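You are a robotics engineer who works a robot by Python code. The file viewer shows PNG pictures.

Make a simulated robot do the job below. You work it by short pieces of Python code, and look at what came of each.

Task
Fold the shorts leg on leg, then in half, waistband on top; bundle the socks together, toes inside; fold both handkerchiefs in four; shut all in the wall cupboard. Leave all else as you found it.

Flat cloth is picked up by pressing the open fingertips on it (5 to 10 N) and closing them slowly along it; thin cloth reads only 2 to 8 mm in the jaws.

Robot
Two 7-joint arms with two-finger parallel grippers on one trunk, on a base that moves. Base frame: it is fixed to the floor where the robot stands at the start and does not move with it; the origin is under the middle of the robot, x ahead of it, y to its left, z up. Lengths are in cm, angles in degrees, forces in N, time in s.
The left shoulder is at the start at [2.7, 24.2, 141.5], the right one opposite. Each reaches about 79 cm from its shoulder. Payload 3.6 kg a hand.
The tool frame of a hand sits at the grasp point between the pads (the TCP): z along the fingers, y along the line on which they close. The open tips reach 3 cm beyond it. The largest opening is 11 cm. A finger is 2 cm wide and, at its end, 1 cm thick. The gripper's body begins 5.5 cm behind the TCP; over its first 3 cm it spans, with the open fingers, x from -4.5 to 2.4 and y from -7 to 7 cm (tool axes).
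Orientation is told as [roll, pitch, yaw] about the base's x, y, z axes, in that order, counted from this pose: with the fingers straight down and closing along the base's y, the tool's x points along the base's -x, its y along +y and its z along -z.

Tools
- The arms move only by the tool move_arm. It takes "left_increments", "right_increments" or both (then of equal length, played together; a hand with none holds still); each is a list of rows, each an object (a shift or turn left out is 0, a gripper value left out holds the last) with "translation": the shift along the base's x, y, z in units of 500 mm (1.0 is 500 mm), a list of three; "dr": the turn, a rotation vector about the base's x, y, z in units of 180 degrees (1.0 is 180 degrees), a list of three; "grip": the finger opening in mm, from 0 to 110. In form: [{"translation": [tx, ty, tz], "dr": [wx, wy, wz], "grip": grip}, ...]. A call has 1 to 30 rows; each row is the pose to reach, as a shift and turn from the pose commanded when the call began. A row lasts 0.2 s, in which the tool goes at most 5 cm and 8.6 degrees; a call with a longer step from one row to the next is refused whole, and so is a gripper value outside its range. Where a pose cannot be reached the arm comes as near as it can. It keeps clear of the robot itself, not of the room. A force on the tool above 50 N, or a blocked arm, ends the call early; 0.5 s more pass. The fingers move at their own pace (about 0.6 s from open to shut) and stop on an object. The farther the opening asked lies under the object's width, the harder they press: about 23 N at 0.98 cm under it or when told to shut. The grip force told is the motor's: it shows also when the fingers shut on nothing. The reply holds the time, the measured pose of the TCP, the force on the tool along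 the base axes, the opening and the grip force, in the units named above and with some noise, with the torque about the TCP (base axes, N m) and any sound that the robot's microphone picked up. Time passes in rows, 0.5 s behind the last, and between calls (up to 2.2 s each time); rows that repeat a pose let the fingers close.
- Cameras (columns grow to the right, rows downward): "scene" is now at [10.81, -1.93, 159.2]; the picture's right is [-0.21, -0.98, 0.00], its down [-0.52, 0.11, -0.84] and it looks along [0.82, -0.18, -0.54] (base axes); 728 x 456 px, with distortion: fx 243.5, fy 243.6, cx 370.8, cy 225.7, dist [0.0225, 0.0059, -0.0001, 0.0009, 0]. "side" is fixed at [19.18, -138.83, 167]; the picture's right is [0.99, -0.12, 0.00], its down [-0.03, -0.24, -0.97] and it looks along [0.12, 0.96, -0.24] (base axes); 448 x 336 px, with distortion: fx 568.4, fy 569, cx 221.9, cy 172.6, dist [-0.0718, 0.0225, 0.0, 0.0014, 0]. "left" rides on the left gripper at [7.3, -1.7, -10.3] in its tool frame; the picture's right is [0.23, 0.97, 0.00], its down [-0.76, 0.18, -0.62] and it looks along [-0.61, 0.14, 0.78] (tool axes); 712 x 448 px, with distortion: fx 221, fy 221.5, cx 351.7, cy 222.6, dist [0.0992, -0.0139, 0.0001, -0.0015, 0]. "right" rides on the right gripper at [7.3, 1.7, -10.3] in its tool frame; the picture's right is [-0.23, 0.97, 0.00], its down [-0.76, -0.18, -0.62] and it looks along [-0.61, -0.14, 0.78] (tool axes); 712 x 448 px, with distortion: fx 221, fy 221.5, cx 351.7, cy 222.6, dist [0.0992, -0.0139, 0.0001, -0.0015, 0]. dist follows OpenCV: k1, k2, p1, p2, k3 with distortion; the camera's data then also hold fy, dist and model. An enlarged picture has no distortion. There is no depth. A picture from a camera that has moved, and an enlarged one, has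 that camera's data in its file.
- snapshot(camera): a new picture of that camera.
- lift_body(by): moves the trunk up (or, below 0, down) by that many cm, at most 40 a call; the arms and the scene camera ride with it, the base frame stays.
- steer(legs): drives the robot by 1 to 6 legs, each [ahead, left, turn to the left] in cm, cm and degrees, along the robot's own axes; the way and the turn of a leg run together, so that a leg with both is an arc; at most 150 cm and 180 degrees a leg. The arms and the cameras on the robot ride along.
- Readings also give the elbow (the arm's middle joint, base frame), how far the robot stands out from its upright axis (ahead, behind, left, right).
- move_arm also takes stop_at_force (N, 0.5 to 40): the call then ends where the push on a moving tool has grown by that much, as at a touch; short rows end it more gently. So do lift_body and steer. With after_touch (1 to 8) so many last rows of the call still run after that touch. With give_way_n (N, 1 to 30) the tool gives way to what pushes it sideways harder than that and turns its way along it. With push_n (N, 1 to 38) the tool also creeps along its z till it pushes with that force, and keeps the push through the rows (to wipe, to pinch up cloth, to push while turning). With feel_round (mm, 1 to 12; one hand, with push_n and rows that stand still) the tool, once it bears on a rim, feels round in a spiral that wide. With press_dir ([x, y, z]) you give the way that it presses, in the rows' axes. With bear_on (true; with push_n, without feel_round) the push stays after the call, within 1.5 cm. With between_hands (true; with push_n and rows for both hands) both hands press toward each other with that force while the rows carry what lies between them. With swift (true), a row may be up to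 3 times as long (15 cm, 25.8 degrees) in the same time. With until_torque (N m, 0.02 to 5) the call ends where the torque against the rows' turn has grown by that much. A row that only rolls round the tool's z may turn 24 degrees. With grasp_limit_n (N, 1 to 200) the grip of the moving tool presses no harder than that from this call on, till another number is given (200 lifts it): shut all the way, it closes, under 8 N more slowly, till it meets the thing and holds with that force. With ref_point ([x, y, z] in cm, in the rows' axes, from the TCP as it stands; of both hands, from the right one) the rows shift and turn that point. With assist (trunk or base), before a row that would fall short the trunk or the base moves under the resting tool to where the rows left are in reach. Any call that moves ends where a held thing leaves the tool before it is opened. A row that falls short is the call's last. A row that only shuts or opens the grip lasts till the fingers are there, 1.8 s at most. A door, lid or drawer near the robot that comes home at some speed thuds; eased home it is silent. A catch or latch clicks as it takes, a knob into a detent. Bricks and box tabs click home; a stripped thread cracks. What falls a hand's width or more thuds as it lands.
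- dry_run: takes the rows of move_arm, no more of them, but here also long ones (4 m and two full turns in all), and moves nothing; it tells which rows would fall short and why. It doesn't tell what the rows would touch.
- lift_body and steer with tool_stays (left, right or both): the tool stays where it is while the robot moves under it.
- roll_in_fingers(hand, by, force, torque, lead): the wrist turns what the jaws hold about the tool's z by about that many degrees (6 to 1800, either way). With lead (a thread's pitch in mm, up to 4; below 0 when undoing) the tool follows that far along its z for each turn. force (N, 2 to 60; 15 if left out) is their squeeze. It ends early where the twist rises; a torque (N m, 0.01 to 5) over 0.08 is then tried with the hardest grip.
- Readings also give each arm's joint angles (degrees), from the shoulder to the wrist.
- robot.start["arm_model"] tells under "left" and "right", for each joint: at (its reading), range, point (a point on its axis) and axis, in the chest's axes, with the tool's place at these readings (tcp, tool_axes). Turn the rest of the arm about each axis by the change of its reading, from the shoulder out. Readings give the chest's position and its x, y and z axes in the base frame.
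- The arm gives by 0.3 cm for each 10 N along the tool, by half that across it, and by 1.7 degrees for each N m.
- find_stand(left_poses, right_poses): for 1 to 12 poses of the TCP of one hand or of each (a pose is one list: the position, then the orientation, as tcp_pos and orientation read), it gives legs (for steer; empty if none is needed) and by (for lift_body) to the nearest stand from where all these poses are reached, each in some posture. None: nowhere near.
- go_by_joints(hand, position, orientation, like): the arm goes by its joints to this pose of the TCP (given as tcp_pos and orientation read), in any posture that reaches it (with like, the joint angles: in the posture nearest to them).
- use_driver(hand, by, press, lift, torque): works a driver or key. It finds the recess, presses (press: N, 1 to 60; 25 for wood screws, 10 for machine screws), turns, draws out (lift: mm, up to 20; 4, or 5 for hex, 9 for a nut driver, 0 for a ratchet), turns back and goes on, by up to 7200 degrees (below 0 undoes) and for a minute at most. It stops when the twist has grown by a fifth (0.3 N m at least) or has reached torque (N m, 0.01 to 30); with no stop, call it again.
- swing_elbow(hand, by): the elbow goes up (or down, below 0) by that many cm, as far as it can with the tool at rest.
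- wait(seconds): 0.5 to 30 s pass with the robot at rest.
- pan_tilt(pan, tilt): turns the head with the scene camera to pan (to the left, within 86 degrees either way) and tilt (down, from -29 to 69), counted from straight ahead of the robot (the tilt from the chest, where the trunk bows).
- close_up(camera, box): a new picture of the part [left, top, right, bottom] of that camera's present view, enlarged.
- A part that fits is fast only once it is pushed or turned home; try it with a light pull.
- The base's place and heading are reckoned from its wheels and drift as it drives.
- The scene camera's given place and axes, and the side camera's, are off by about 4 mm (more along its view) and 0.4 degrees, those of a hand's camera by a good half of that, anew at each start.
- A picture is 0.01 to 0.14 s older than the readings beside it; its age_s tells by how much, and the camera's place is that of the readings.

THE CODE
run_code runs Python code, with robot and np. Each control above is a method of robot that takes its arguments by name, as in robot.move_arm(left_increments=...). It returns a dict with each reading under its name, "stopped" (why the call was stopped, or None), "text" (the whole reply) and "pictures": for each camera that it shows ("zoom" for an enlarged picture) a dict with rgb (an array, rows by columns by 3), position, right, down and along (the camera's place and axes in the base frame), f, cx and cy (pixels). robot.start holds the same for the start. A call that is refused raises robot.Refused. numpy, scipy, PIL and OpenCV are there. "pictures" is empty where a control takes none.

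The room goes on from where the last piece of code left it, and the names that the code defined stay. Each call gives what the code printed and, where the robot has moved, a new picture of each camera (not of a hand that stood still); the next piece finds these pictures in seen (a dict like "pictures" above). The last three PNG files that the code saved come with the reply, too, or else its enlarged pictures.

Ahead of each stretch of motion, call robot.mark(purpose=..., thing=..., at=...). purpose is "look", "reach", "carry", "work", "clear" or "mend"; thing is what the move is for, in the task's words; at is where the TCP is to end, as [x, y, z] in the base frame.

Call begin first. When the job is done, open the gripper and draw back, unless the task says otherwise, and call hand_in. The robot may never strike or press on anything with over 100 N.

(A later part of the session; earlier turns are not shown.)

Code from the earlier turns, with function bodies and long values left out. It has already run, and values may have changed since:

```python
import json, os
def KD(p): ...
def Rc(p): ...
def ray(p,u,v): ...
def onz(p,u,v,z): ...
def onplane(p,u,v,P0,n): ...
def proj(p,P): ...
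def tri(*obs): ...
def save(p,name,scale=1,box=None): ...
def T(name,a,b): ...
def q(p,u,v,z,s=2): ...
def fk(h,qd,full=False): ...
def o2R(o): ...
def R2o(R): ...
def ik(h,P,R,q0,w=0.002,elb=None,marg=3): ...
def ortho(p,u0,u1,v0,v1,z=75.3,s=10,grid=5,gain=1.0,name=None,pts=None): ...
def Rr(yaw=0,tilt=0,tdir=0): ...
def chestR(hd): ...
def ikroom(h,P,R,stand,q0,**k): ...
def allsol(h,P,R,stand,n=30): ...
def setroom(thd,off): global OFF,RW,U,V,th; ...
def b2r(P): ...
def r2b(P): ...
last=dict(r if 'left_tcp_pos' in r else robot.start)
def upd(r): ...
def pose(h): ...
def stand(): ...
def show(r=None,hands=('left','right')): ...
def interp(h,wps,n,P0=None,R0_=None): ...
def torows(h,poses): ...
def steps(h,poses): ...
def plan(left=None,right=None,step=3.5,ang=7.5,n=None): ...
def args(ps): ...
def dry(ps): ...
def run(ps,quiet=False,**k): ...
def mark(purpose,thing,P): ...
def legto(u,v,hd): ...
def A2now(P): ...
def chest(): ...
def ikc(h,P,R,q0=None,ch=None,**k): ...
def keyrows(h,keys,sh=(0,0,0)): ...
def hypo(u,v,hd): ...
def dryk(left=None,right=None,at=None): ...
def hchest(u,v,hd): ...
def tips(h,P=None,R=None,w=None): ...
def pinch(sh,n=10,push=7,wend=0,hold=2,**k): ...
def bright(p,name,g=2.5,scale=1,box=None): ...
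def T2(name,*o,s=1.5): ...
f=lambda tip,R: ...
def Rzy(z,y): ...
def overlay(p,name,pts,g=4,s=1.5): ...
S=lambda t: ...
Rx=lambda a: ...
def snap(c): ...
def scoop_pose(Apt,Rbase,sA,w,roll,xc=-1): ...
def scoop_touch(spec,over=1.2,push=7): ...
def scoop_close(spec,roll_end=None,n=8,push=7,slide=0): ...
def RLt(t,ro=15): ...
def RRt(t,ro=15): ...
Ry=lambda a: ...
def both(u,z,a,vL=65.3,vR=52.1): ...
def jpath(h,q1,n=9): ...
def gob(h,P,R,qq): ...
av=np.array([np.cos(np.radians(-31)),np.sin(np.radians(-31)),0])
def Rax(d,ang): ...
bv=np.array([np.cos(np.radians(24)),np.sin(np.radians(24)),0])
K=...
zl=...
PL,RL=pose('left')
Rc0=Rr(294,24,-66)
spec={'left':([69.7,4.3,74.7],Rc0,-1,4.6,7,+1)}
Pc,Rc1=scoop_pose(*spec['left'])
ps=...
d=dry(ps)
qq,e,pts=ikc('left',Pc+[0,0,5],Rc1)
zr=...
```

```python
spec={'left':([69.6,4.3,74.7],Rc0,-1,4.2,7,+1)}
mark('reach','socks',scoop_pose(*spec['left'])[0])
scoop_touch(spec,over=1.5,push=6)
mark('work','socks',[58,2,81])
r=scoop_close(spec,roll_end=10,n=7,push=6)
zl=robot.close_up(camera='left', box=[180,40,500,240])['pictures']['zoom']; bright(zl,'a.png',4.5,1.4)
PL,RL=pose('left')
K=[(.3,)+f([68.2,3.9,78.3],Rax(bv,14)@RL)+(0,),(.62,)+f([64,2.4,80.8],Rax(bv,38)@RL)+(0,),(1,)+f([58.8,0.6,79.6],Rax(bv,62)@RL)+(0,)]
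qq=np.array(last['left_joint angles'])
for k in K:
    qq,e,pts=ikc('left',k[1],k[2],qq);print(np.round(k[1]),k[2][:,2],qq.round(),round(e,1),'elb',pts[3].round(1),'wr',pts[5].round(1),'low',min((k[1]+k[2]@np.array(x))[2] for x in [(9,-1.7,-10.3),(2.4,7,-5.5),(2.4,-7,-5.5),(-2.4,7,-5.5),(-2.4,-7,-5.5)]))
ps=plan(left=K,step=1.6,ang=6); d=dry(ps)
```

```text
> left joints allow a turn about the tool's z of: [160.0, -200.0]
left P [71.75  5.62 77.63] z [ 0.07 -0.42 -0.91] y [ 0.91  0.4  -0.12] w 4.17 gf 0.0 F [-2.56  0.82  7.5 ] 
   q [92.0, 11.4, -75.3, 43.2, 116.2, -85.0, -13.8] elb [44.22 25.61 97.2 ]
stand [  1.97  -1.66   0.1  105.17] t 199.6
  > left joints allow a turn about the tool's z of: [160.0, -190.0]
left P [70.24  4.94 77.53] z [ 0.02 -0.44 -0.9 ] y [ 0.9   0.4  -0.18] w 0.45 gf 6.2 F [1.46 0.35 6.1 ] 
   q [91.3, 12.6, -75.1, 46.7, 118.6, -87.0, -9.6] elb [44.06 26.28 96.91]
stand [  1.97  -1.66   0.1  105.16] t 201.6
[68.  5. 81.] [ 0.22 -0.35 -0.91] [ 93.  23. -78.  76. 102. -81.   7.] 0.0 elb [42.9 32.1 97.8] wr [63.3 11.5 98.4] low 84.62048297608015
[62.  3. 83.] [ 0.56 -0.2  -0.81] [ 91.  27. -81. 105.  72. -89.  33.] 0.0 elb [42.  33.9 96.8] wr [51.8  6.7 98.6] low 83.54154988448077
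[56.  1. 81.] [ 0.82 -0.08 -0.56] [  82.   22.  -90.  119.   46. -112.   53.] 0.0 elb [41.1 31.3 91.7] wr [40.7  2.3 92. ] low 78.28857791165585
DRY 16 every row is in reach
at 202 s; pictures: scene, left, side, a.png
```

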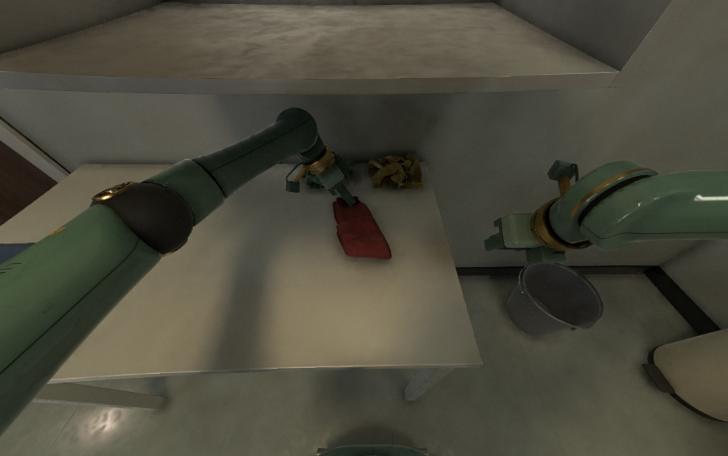

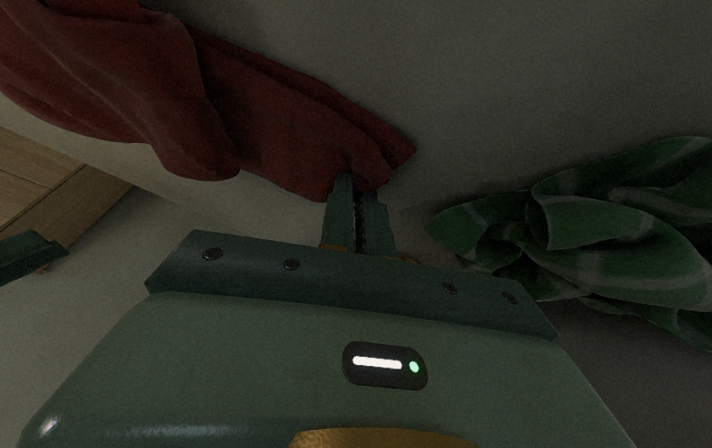

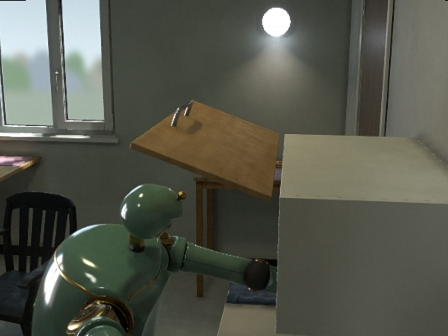

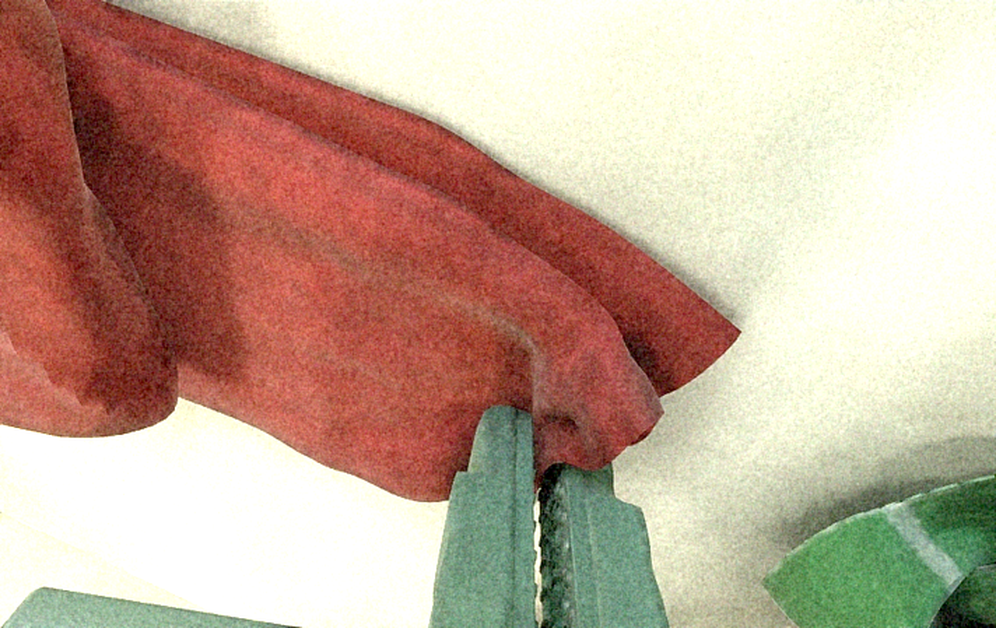

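```python
run(plan(left=[(1,)+K[0][1:]],step=1.5,ang=5))
zl=robot.close_up(camera='left', box=[180,40,500,240])['pictures']['zoom']; bright(zl,'a.png',4.5,1.4)
z=robot.close_up(camera='scene', box=[300,150,440,280])['pictures']['zoom']; bright(z,'b.png',3,1.5)
```

```text
> left joints allow a turn about the tool's z of: [180.0, -170.0]
left P [67.48  5.01 80.81] z [ 0.22 -0.34 -0.91] y [0.91 0.41 0.07] w 0.42 gf 5.4 F [ 0.22 -0.05 -0.2 ] 
   q [93.6, 24.0, -80.1, 76.6, 102.2, -79.5, 6.8] elb [43.02 32.22 98.21]
stand [  1.97  -1.66   0.1  105.15] t 202.8
at 203 s; pictures: scene, left, side, a.png, b.png
```

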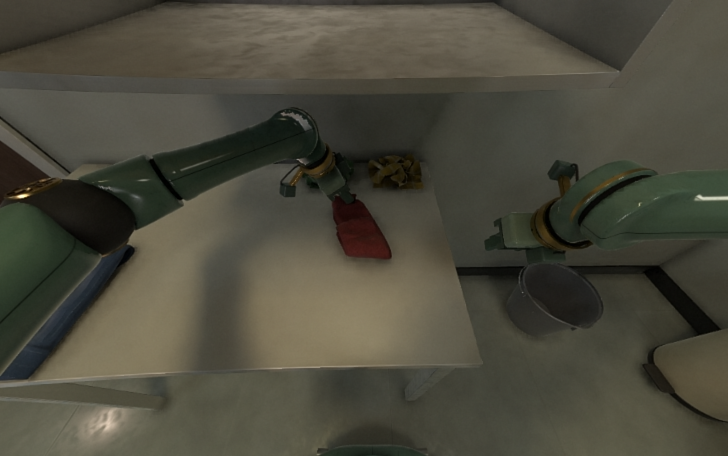

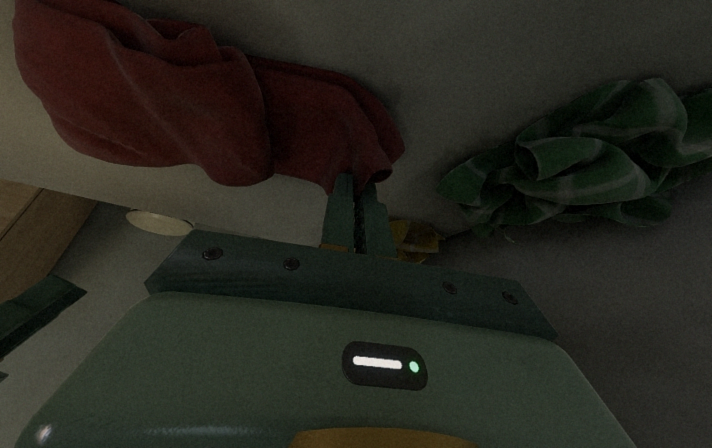

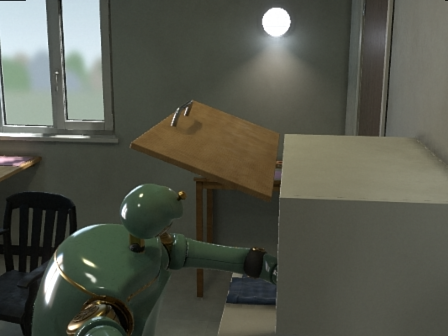

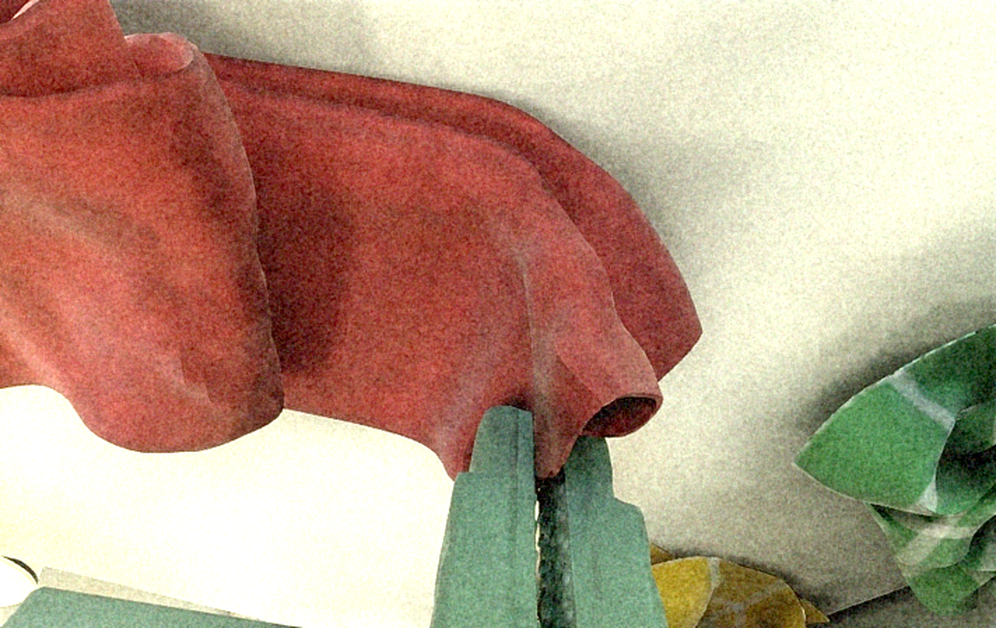

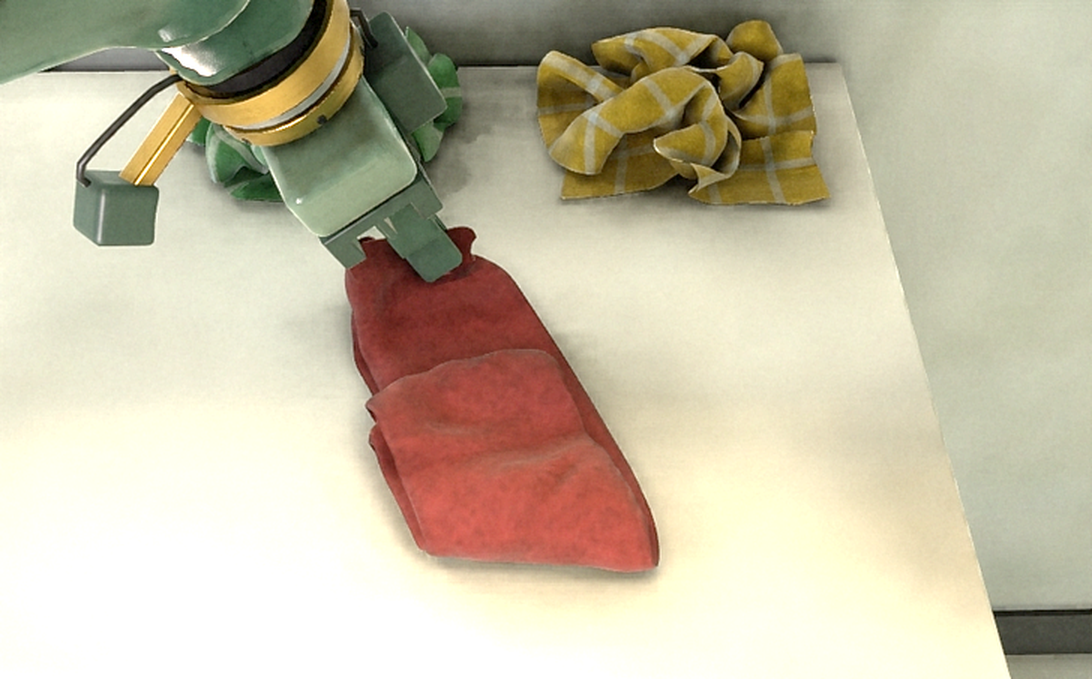

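```python
K2=[(.5,)+K[1][1:],(1,)+f([58.3,0.4,79.3],K[2][2])+(0,)]
ps=plan(left=K2,step=1.6,ang=6); d=dry(ps)
run(ps)
zl=robot.close_up(camera='left', box=[180,40,560,280])['pictures']['zoom']; bright(zl,'a.png',4.5,1.4)
zr=robot.close_up(camera='right', box=[0,20,240,320])['pictures']['zoom']; bright(zr,'c.png',4,1.6)
```

```text
DRY 10 every row is in reach
  > left joints allow a turn about the tool's z of: [270.0, -190.0]
left P [55.87  0.5  80.98] z [ 0.82 -0.08 -0.56] y [0.56 0.26 0.78] w 0.42 gf 4.8 F [ 0.49  0.12 -0.4 ] 
   q [90.7, 20.9, -99.6, 119.4, 49.6, -111.1, 61.6] elb [42.81 30.62 95.49]
stand [  1.97  -1.66   0.1  105.1 ] t 205.2
at 206 s; pictures: scene, left, side, a.png, c.png
```

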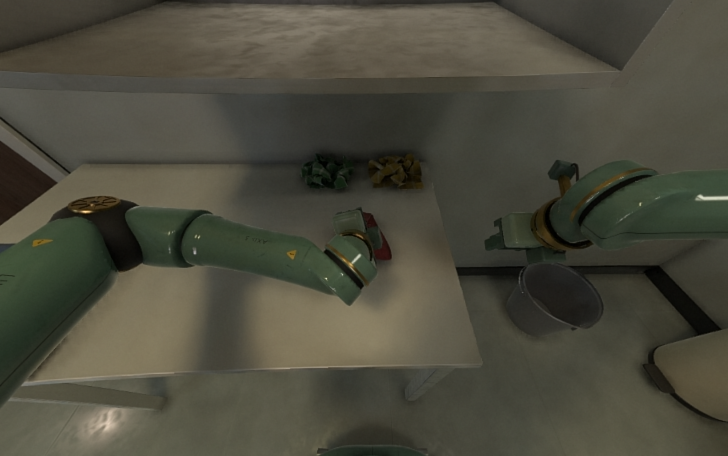

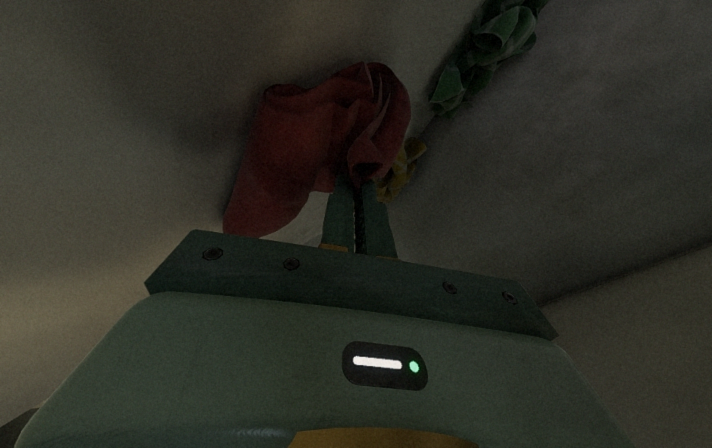

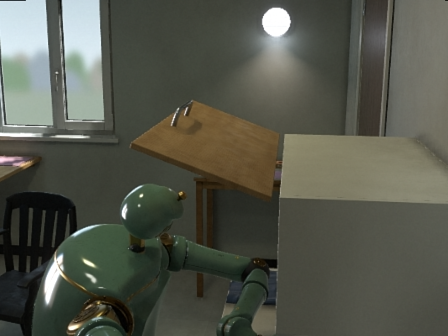

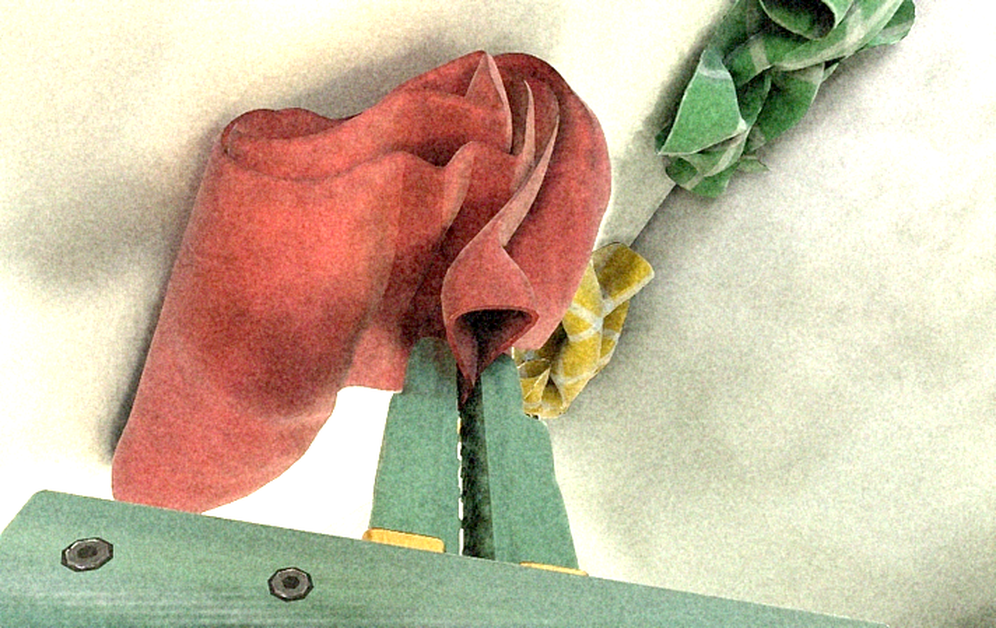

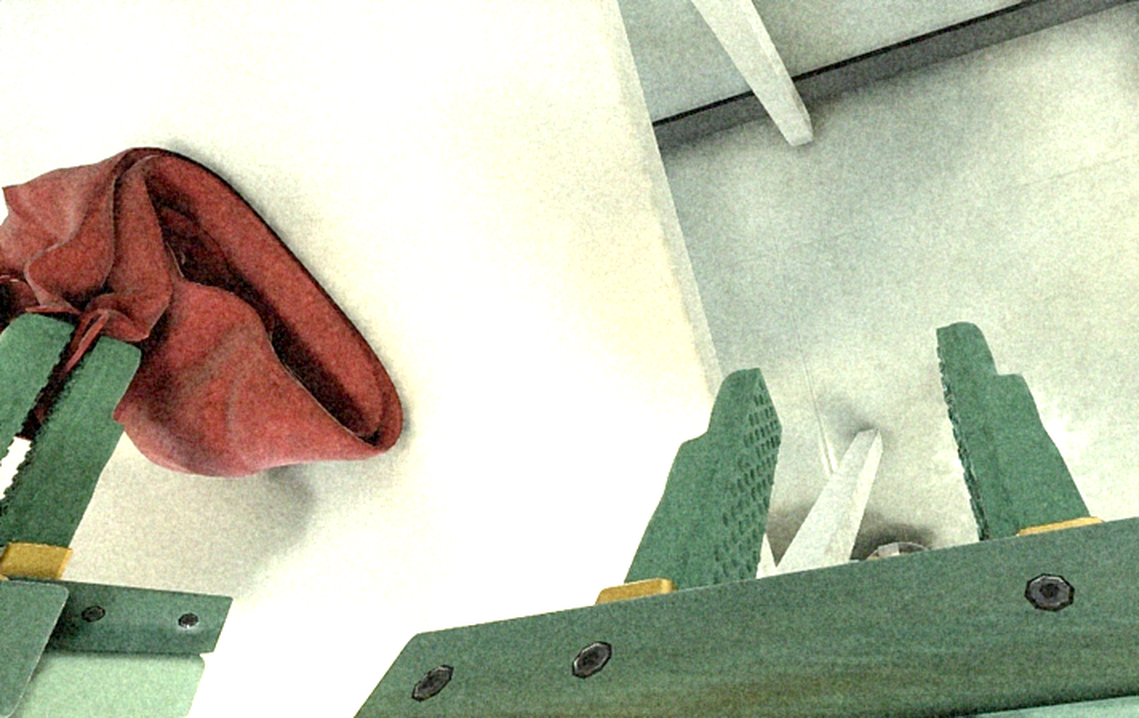

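```python
PL,RL=pose('left')
mark('clear','socks',[48,10,86])
ps=plan(left=[(.2,PL-1.6*bv+[0,0,-.6],RL,0),(.4,PL-2*bv+[0,0,-.3],RL,16),(.6,PL-5*bv+[0,0,2],RL,22),(1,[46,12,86],Rr(250,30,0),40)],step=2,ang=7)
d=dry(ps)
if 'every row' in d['text']:
    run(ps)
    z=robot.close_up(camera='scene', box=[300,170,440,300])['pictures']['zoom']; bright(z,'b.png',3,1.5)
    zr=robot.close_up(camera='right', box=[0,20,240,320])['pictures']['zoom']; bright(zr,'c.png',4,1.6)
```

```text
DRY 23 every row is in reach
  > left joints allow a turn about the tool's z of: [200.0, -140.0]
left P [46.02 12.14 86.03] z [ 0.5  -0.01 -0.87] y [ 0.81 -0.34  0.47] w 3.85 gf 0.1 F [ 0.07  0.12 -0.1 ] 
   q [99.5, 42.3, -87.5, 143.1, 96.0, -120.4, 28.6] elb [ 38.82  41.07 101.4 ]
stand [  1.97  -1.66   0.1  105.11] t 210.6
at 211 s; pictures: scene, left, side, b.png, c.png
```

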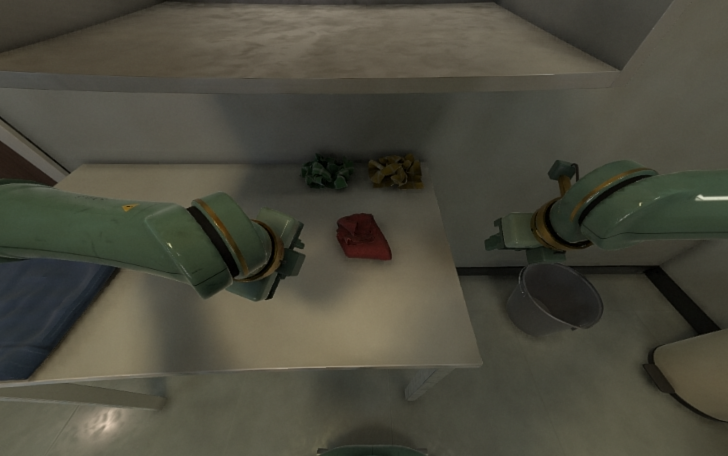

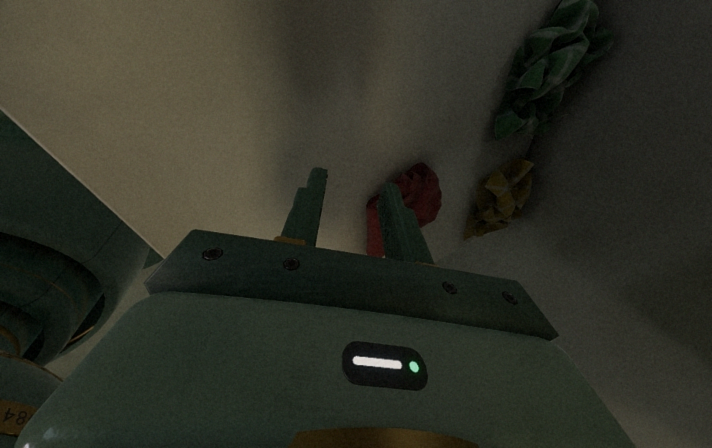

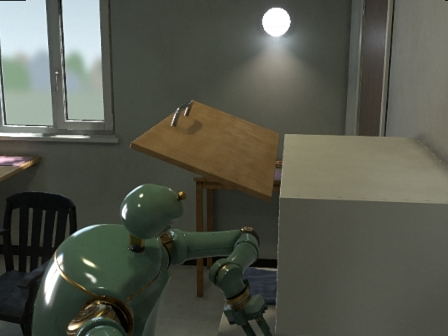

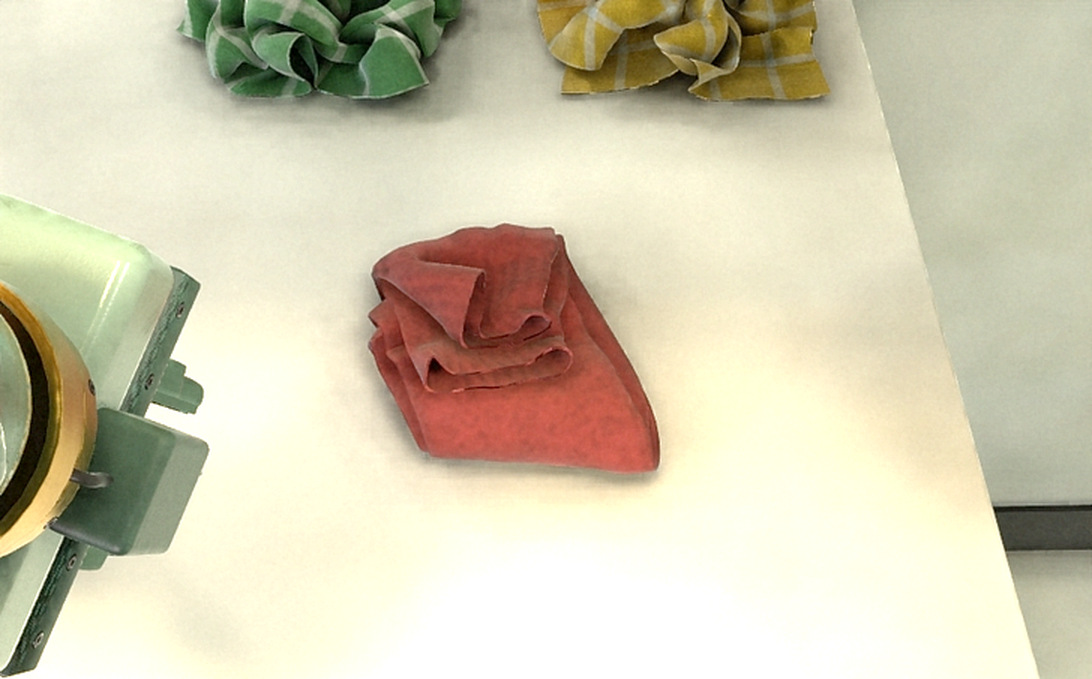

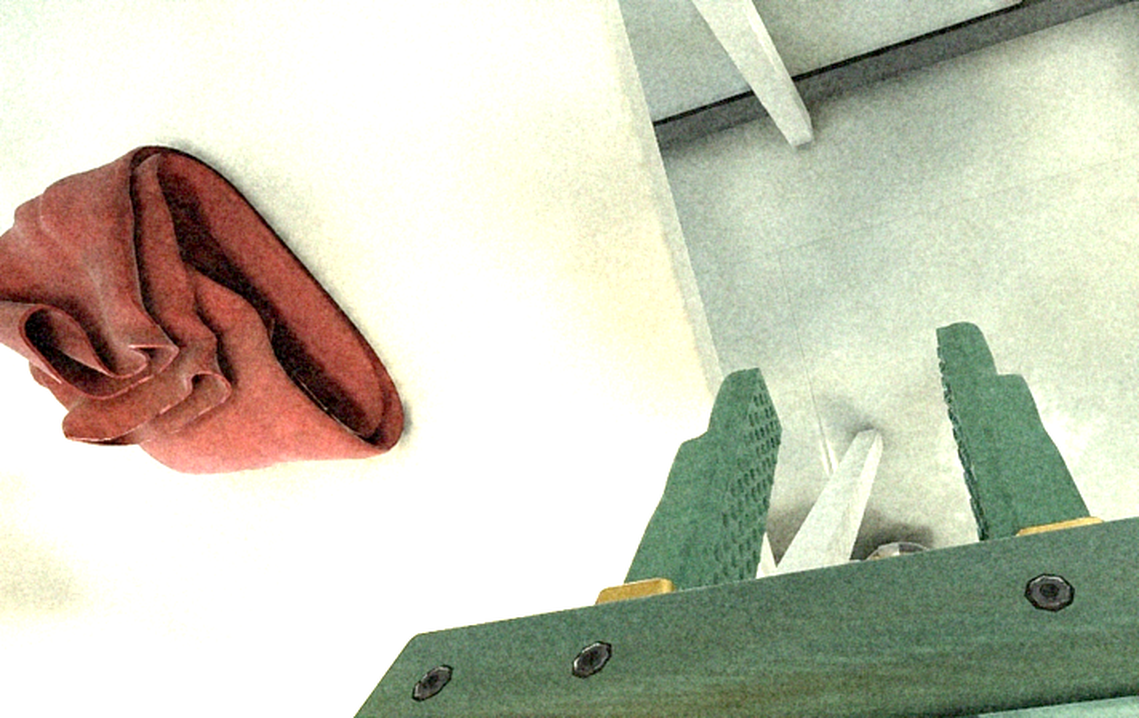

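```python
zg=robot.close_up(camera='scene', box=[290,145,370,197])['pictures']['zoom']; bright(zg,'a.png',3.5,1.6)
zy=robot.close_up(camera='scene', box=[356,145,436,197])['pictures']['zoom']; bright(zy,'b.png',3.5,1.6)
print(zg['rgb'].shape, sorted(os.listdir('pics'))[-5:])
```

```text
(453, 728, 3) ['290_side.png', '291_zoom.json', '291_zoom.png', '292_zoom.json', '292_zoom.png']
at 211 s; pictures: a.png, b.png
```

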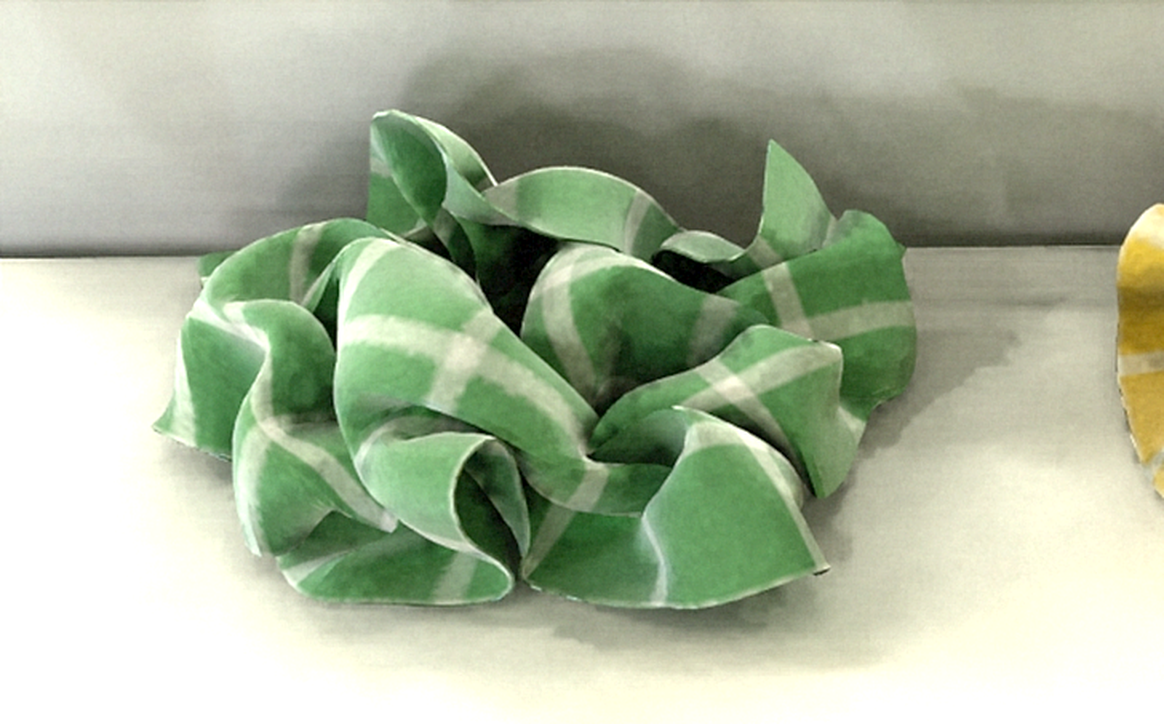

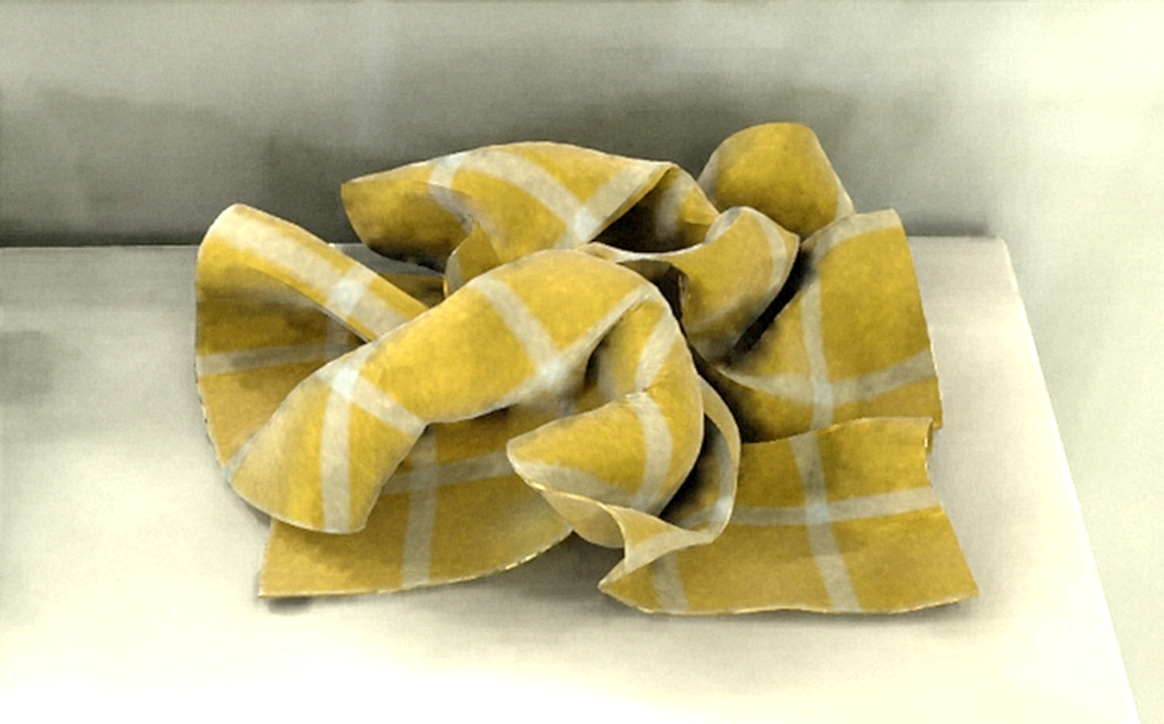

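```python
for n,(p,u,v) in dict(gL=(zg,155,428),gR=(zg,828,570),gBR=(zg,772,142),yL=(zy,260,597),yR=(zy,977,596)).items(): print(n,q(p,u,v,74.1,1.6),q(p,u,v,75,1.6))
L=sorted(x for x in os.listdir('pics') if x.endswith('right.png')); print(L[-12:])
print(open('pics/'+L[-6].replace('.png','.json')).read())
```

```text
gL [81.15 18.99 74.1 ] [80.02 18.58 75.  ]
gR [76.68  4.6  74.1 ] [75.63  4.47 75.  ]
gBR [91.49  6.82 74.1 ] [90.15  6.64 75.  ]
yL [75.87 -2.51 74.1 ] [74.85 -2.5  75.  ]
yR [ 75.93 -16.83  74.1 ] [ 74.9  -16.53  75.  ]
['231_right.png', '236_right.png', '241_right.png', '247_right.png', '250_right.png', '257_right.png', '263_right.png', '269_right.png', '276_right.png', '280_right.png', '285_right.png', '290_right.png']
{"position": [44.11, -40.1, 96.38], "right": [-0.4291, -0.8975, -0.1012], "down": [-0.886, 0.3966, 0.24], "along": [-0.1752, 0.1926, -0.9655], "f": 221.0, "cx": 351.7, "cy": 222.6, "fy": 221.5, "dist": [0.0992, -0.0139, 0.0001, -0.0015, 0], "model": "radial", "age_s": 0.046}
at 211 s; pictures: none, as the robot has not moved
```

```python
mark('reach','green handkerchief',[77,21,83.5])
r=upd(robot.steer(legs=[legto(3,13,0)])); show(r)
HL=Rx(-10)@Rr(170,40,-10); HR=Rx(10)@Rr(180,40,0)
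ps=plan(left=[(.5,[62,25,84.5],Rr(205,38,0),42),(1,[77,22,83.5],HL,42)],right=[(.5,[61,-6,85],Rr(180,35,0),42),(1,[72,1.5,83.5],HR,42)],step=3.2)
d=dry(ps)
for h in ps:
    qq=np.array(last[h+'_joint angles'])
    for P,R,g in ps[h][2::3]:
        qq,e,pts=ikc(h,P,R,qq);print(h,np.round(P),round(e,1),'elb',pts[3].round(1),'wr',pts[5].round(1))
```

```text
left P [47.08 26.75 86.01] z [ 0.5   0.   -0.87] y [ 0.81 -0.35  0.47] w 3.85 gf 0.1 F [ 0.19  0.05 -0.5 ] 
   q [99.8, 41.9, -87.8, 142.9, 96.3, -120.8, 29.2] elb [ 40.06  55.59 101.54]
right P [ 51.06 -12.27  83.96] z [ 0.43  0.   -0.9 ] y [-0. -1. -0.] w 4.38 gf 0.1 F [0.   0.41 0.  ] 
   q [132.2, 60.3, -126.3, 136.0, 83.9, -77.4, -76.1] elb [ 31.77 -37.36 110.41]
stand [  2.47  12.48   0.1  105.13] t 212.4
DRY 15 every row is in reach
left [52. 26. 85.] 0.0 elb [ 40.3  55.  100.2] wr [ 41.8  26.1 101.5]
left [59. 25. 85.] 0.0 elb [41.1 53.6 99.5] wr [ 47.3  25.3 100.1]
left [65. 24. 84.] 0.0 elb [42.  52.1 99.2] wr [53.5 25.5 98.9]
left [72. 23. 84.] 0.0 elb [43.1 49.8 98.9] wr [59.8 26.2 98. ]
left [77. 22. 84.] 0.0 elb [44.3 46.8 98.7] wr [65.  26.6 97.5]
right [ 54. -10.  85.] 0.0 elb [ 34.4 -35.4 111. ] wr [ 45.2 -10.4 101.3]
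right [59. -8. 85.] 0.0 elb [ 37.6 -32.4 111.3] wr [ 48.3  -7.6 100.9]
right [63. -4. 85.] 0.0 elb [ 40.3 -29.2 110.6] wr [ 52.3  -5.  100.2]
right [68. -1. 84.] 0.0 elb [ 42.5 -26.2 109. ] wr [56.4 -2.9 99.1]
right [72.  2. 84.] 0.0 elb [ 44.1 -23.4 107.5] wr [59.8 -1.  97.8]
at 212 s; pictures: scene, right, left, side
```

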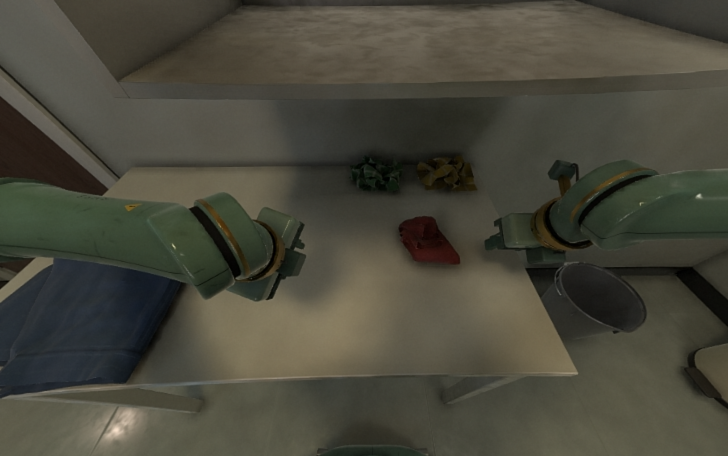

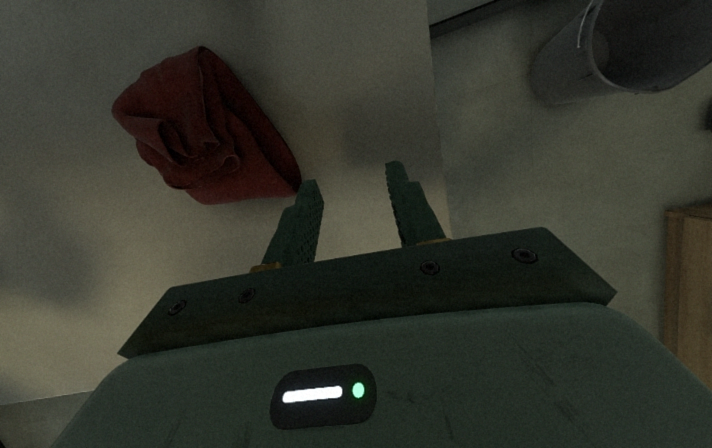

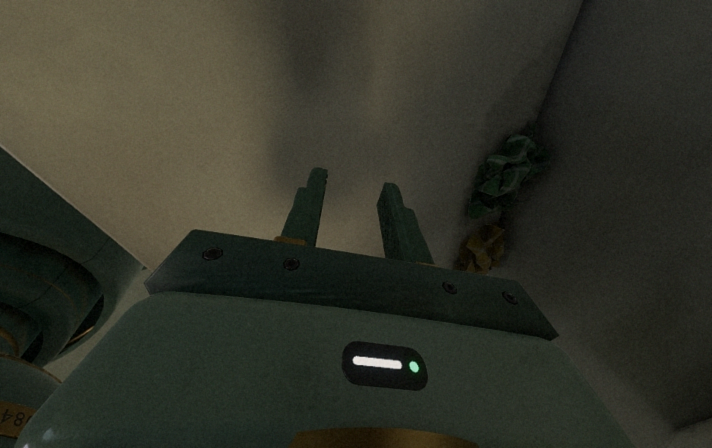

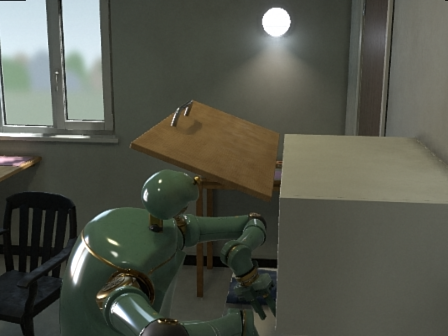

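```python
r=upd(robot.swing_elbow(hand='right',by=-11)); show(r,('right',))
ps=plan(left=[(.5,[62,25,84.5],Rr(205,38,0),42),(1,[77,22,83.5],HL,42)],right=[(.5,[61,-6,85],Rr(180,35,0),42),(1,[72,1.5,83.5],HR,42)],step=3.2)
d=dry(ps)
if 'every row' in d['text']:
    run(ps)
    zl=robot.close_up(camera='left', box=[290,60,560,250])['pictures']['zoom']; bright(zl,'a.png',5,1.6)
    zr=robot.close_up(camera='right', box=[150,10,450,220])['pictures']['zoom']; bright(zr,'b.png',5,1.6)
    zs=robot.close_up(camera='scene', box=[335,145,420,200])['pictures']['zoom']; bright(zs,'c.png',4,1.6)
```

```text
right P [ 51.05 -12.32  83.95] z [ 0.42  0.   -0.91] y [-0.01 -1.   -0.  ] w 4.38 gf 0.0 F [ 0.08  0.53 -0.6 ] 
   q [85.4, 64.4, -73.2, 136.1, 90.4, -103.6, -77.1] elb [ 30.37 -38.35  99.31]
stand [  2.47  12.48   0.   105.03] t 214.0
DRY 15 every row is in reach
  > left joints allow a turn about the tool's z of: [60.0, -330.0]
  > right joints allow a turn about the tool's z of: [320.0, -90.0]
left P [77.03 21.98 83.55] z [ 0.64 -0.24 -0.73] y [-0.17 -0.97  0.17] w 4.23 gf 0.0 F [ 0.61  0.46 -0.5 ] 
   q [92.8, 23.5, -79.1, 74.7, 69.6, -64.0, -111.6] elb [44.17 46.7  97.6 ]
right P [71.96  1.55 83.53] z [ 0.64  0.13 -0.75] y [ 0.01 -0.99 -0.17] w 4.09 gf 0.0 F [0.   0.41 0.1 ] 
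   q [85.0, 28.3, -70.5, 91.2, 64.1, -83.5, -91.4] elb [ 42.29 -23.82  94.61]
stand [  2.47  12.48   0.   105.04] t 217.6
at 218 s; pictures: scene, right, left, side, a.png, b.png, c.png
```

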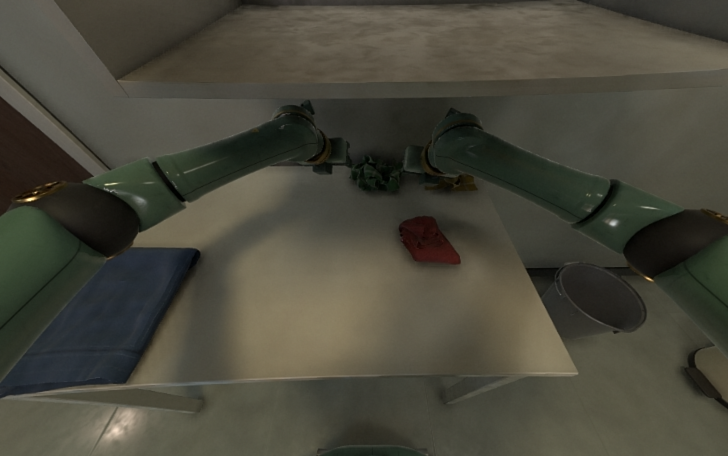

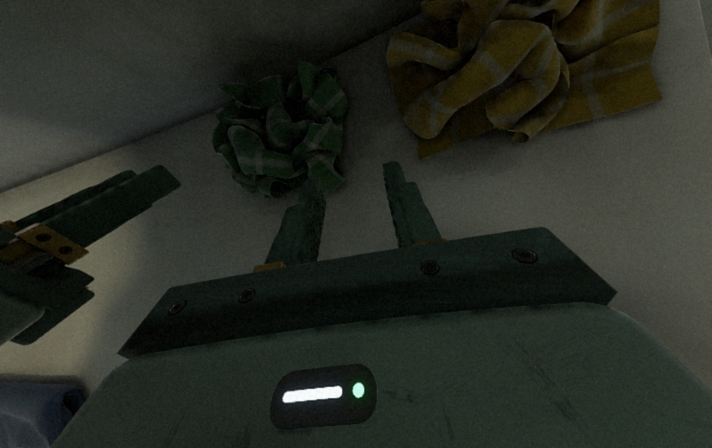

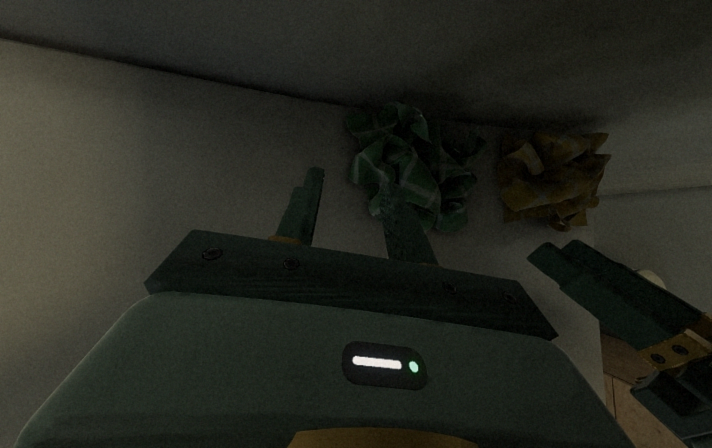

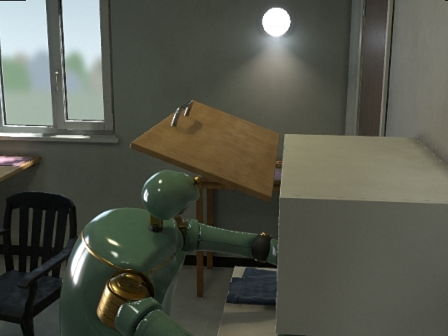

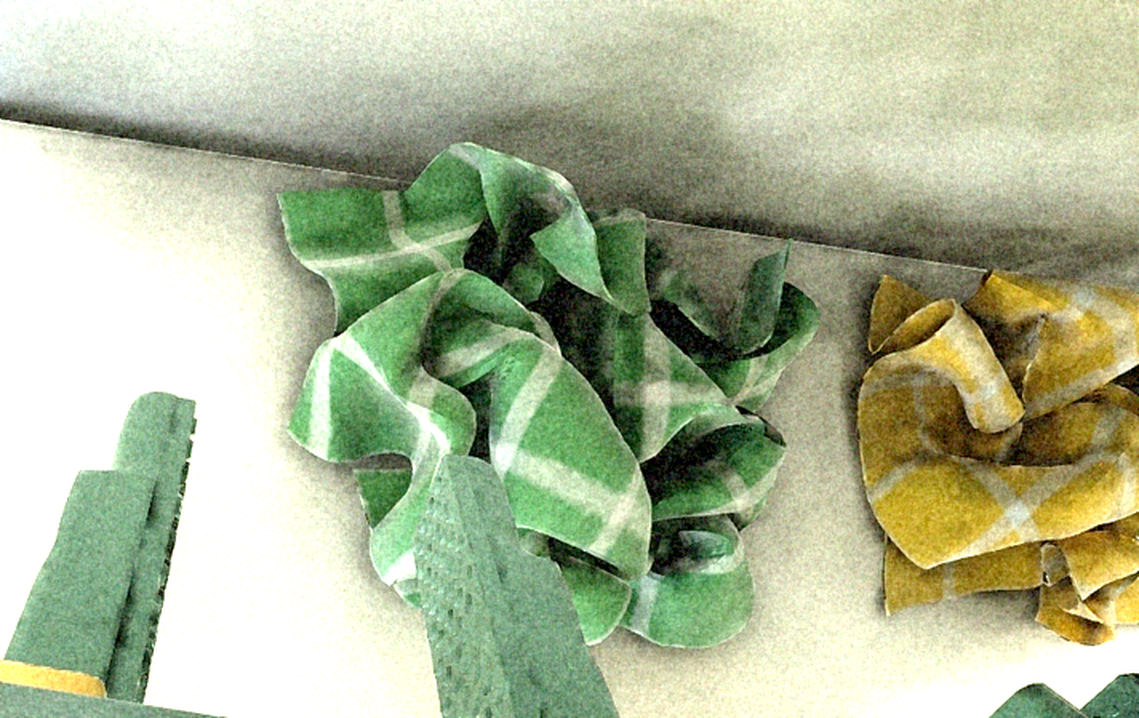

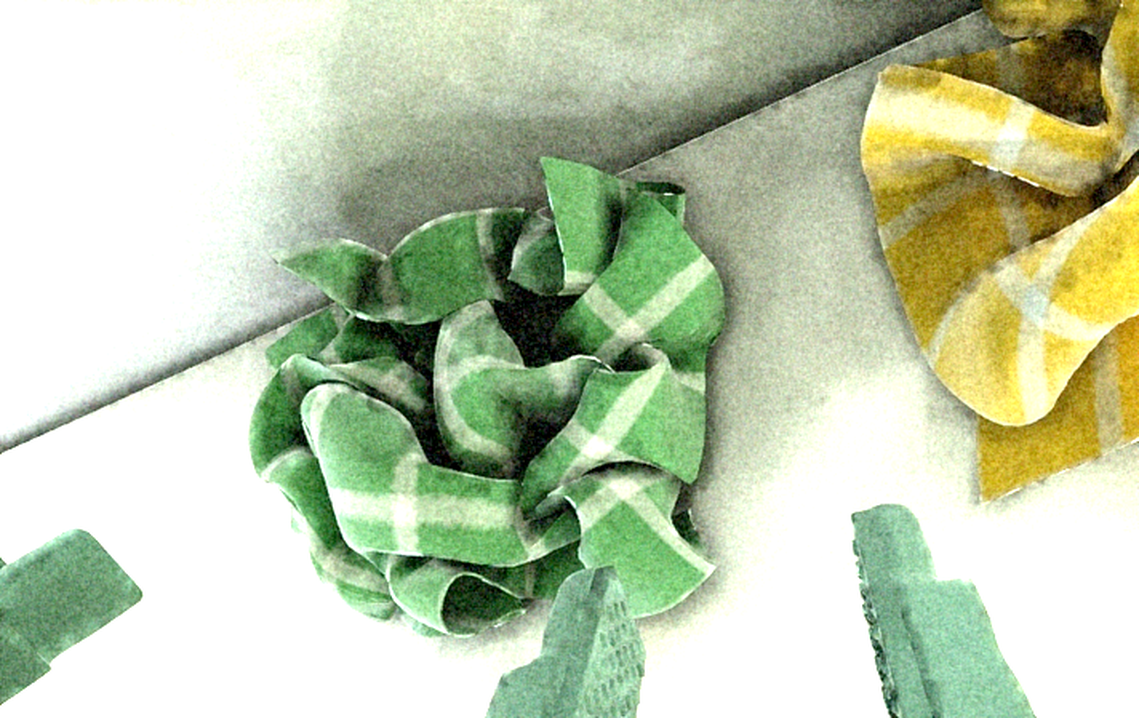

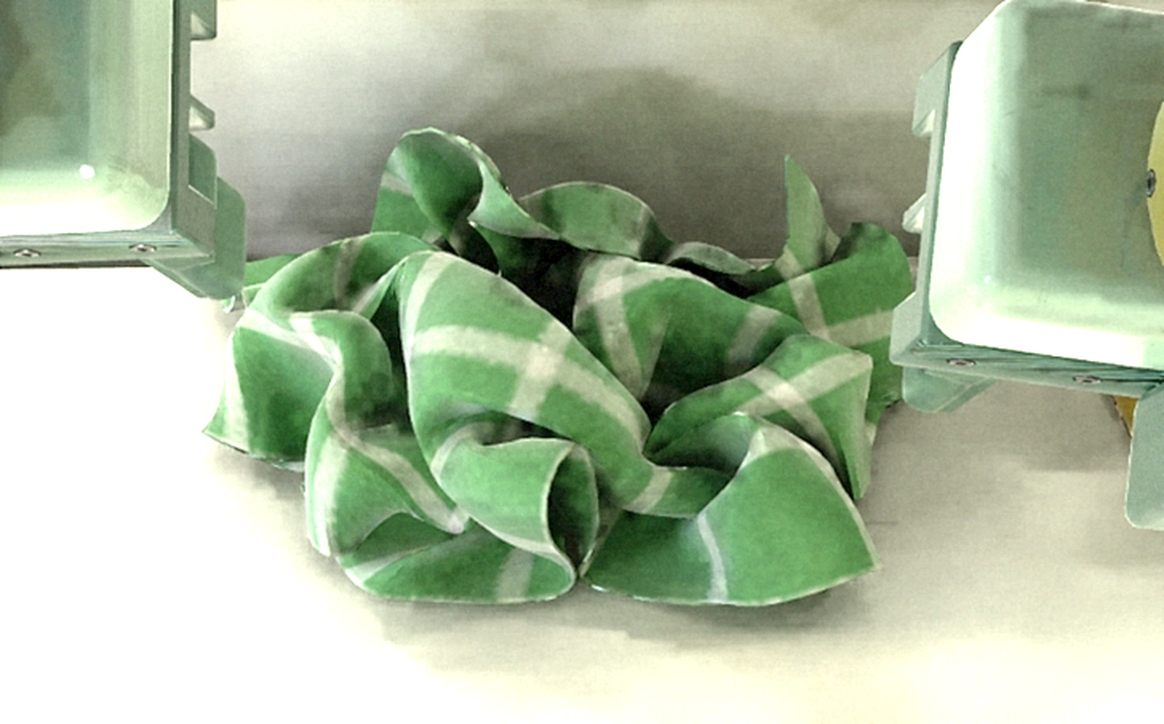

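```python
S_=1.6
cBR=T2('BR tip',(zl,790,240),(zr,541,157),(zs,787,155),s=S_)
T2('BR stripe/edge1',(zl,742,345),(zr,563,285),(zs,783,258),s=S_)
T2('BR edge2',(zr,620,178),(zs,838,232),s=S_)
T2('BL',(zl,278,193),(zr,265,352),s=S_)
for n,(u,v) in dict(BL=(278,193),s1=(385,190),s2=(302,262),x=(405,245),e=(333,285),NL=(354,470),wall=(300,160)).items(): print(n,q(zl,u,v,74.4,S_),q(zl,u,v,75.2,S_))
print('wall r',q(zr,700,135,73.8,S_), 'wall s',q(zs,300,258,74.,S_))
zl2=robot.close_up(camera='left', box=[335,95,425,165])['pictures']['zoom']; bright(zl2,'a.png',5.5,1.4)
zr2=robot.close_up(camera='right', box=[280,50,365,125])['pictures']['zoom']; bright(zr2,'b.png',5.5,1.4)
```

```text
BR tip [86.71  6.22 77.54] [0.07, 0.02, 0.07]
BR stripe/edge1 [84.15  6.59 76.49] [0.12, 0.14, 0.21]
BR edge2 [87.02  4.96 75.31] [0.12, 0.12]
BL [87.65 19.49 73.76] [0.01, 0.01]
BL [87.33 19.68 74.4 ] [86.92 19.92 75.2 ]
s1 [87.9 16.7 74.4] [87.46 17.05 75.2 ]
s2 [85.65 19.02 74.4 ] [85.3  19.29 75.2 ]
x [86.51 16.11 74.4 ] [86.12 16.49 75.2 ]
e [85.16 18.17 74.4 ] [84.83 18.47 75.2 ]
NL [80.36 17.56 74.4 ] [80.2  17.88 75.2 ]
wall [88.29 19.09 74.4 ] [87.84 19.36 75.2 ]
wall r [88.6   3.01 73.8 ] wall s [87.69 17.24 74.  ]
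at 218 s; pictures: a.png, b.png
```

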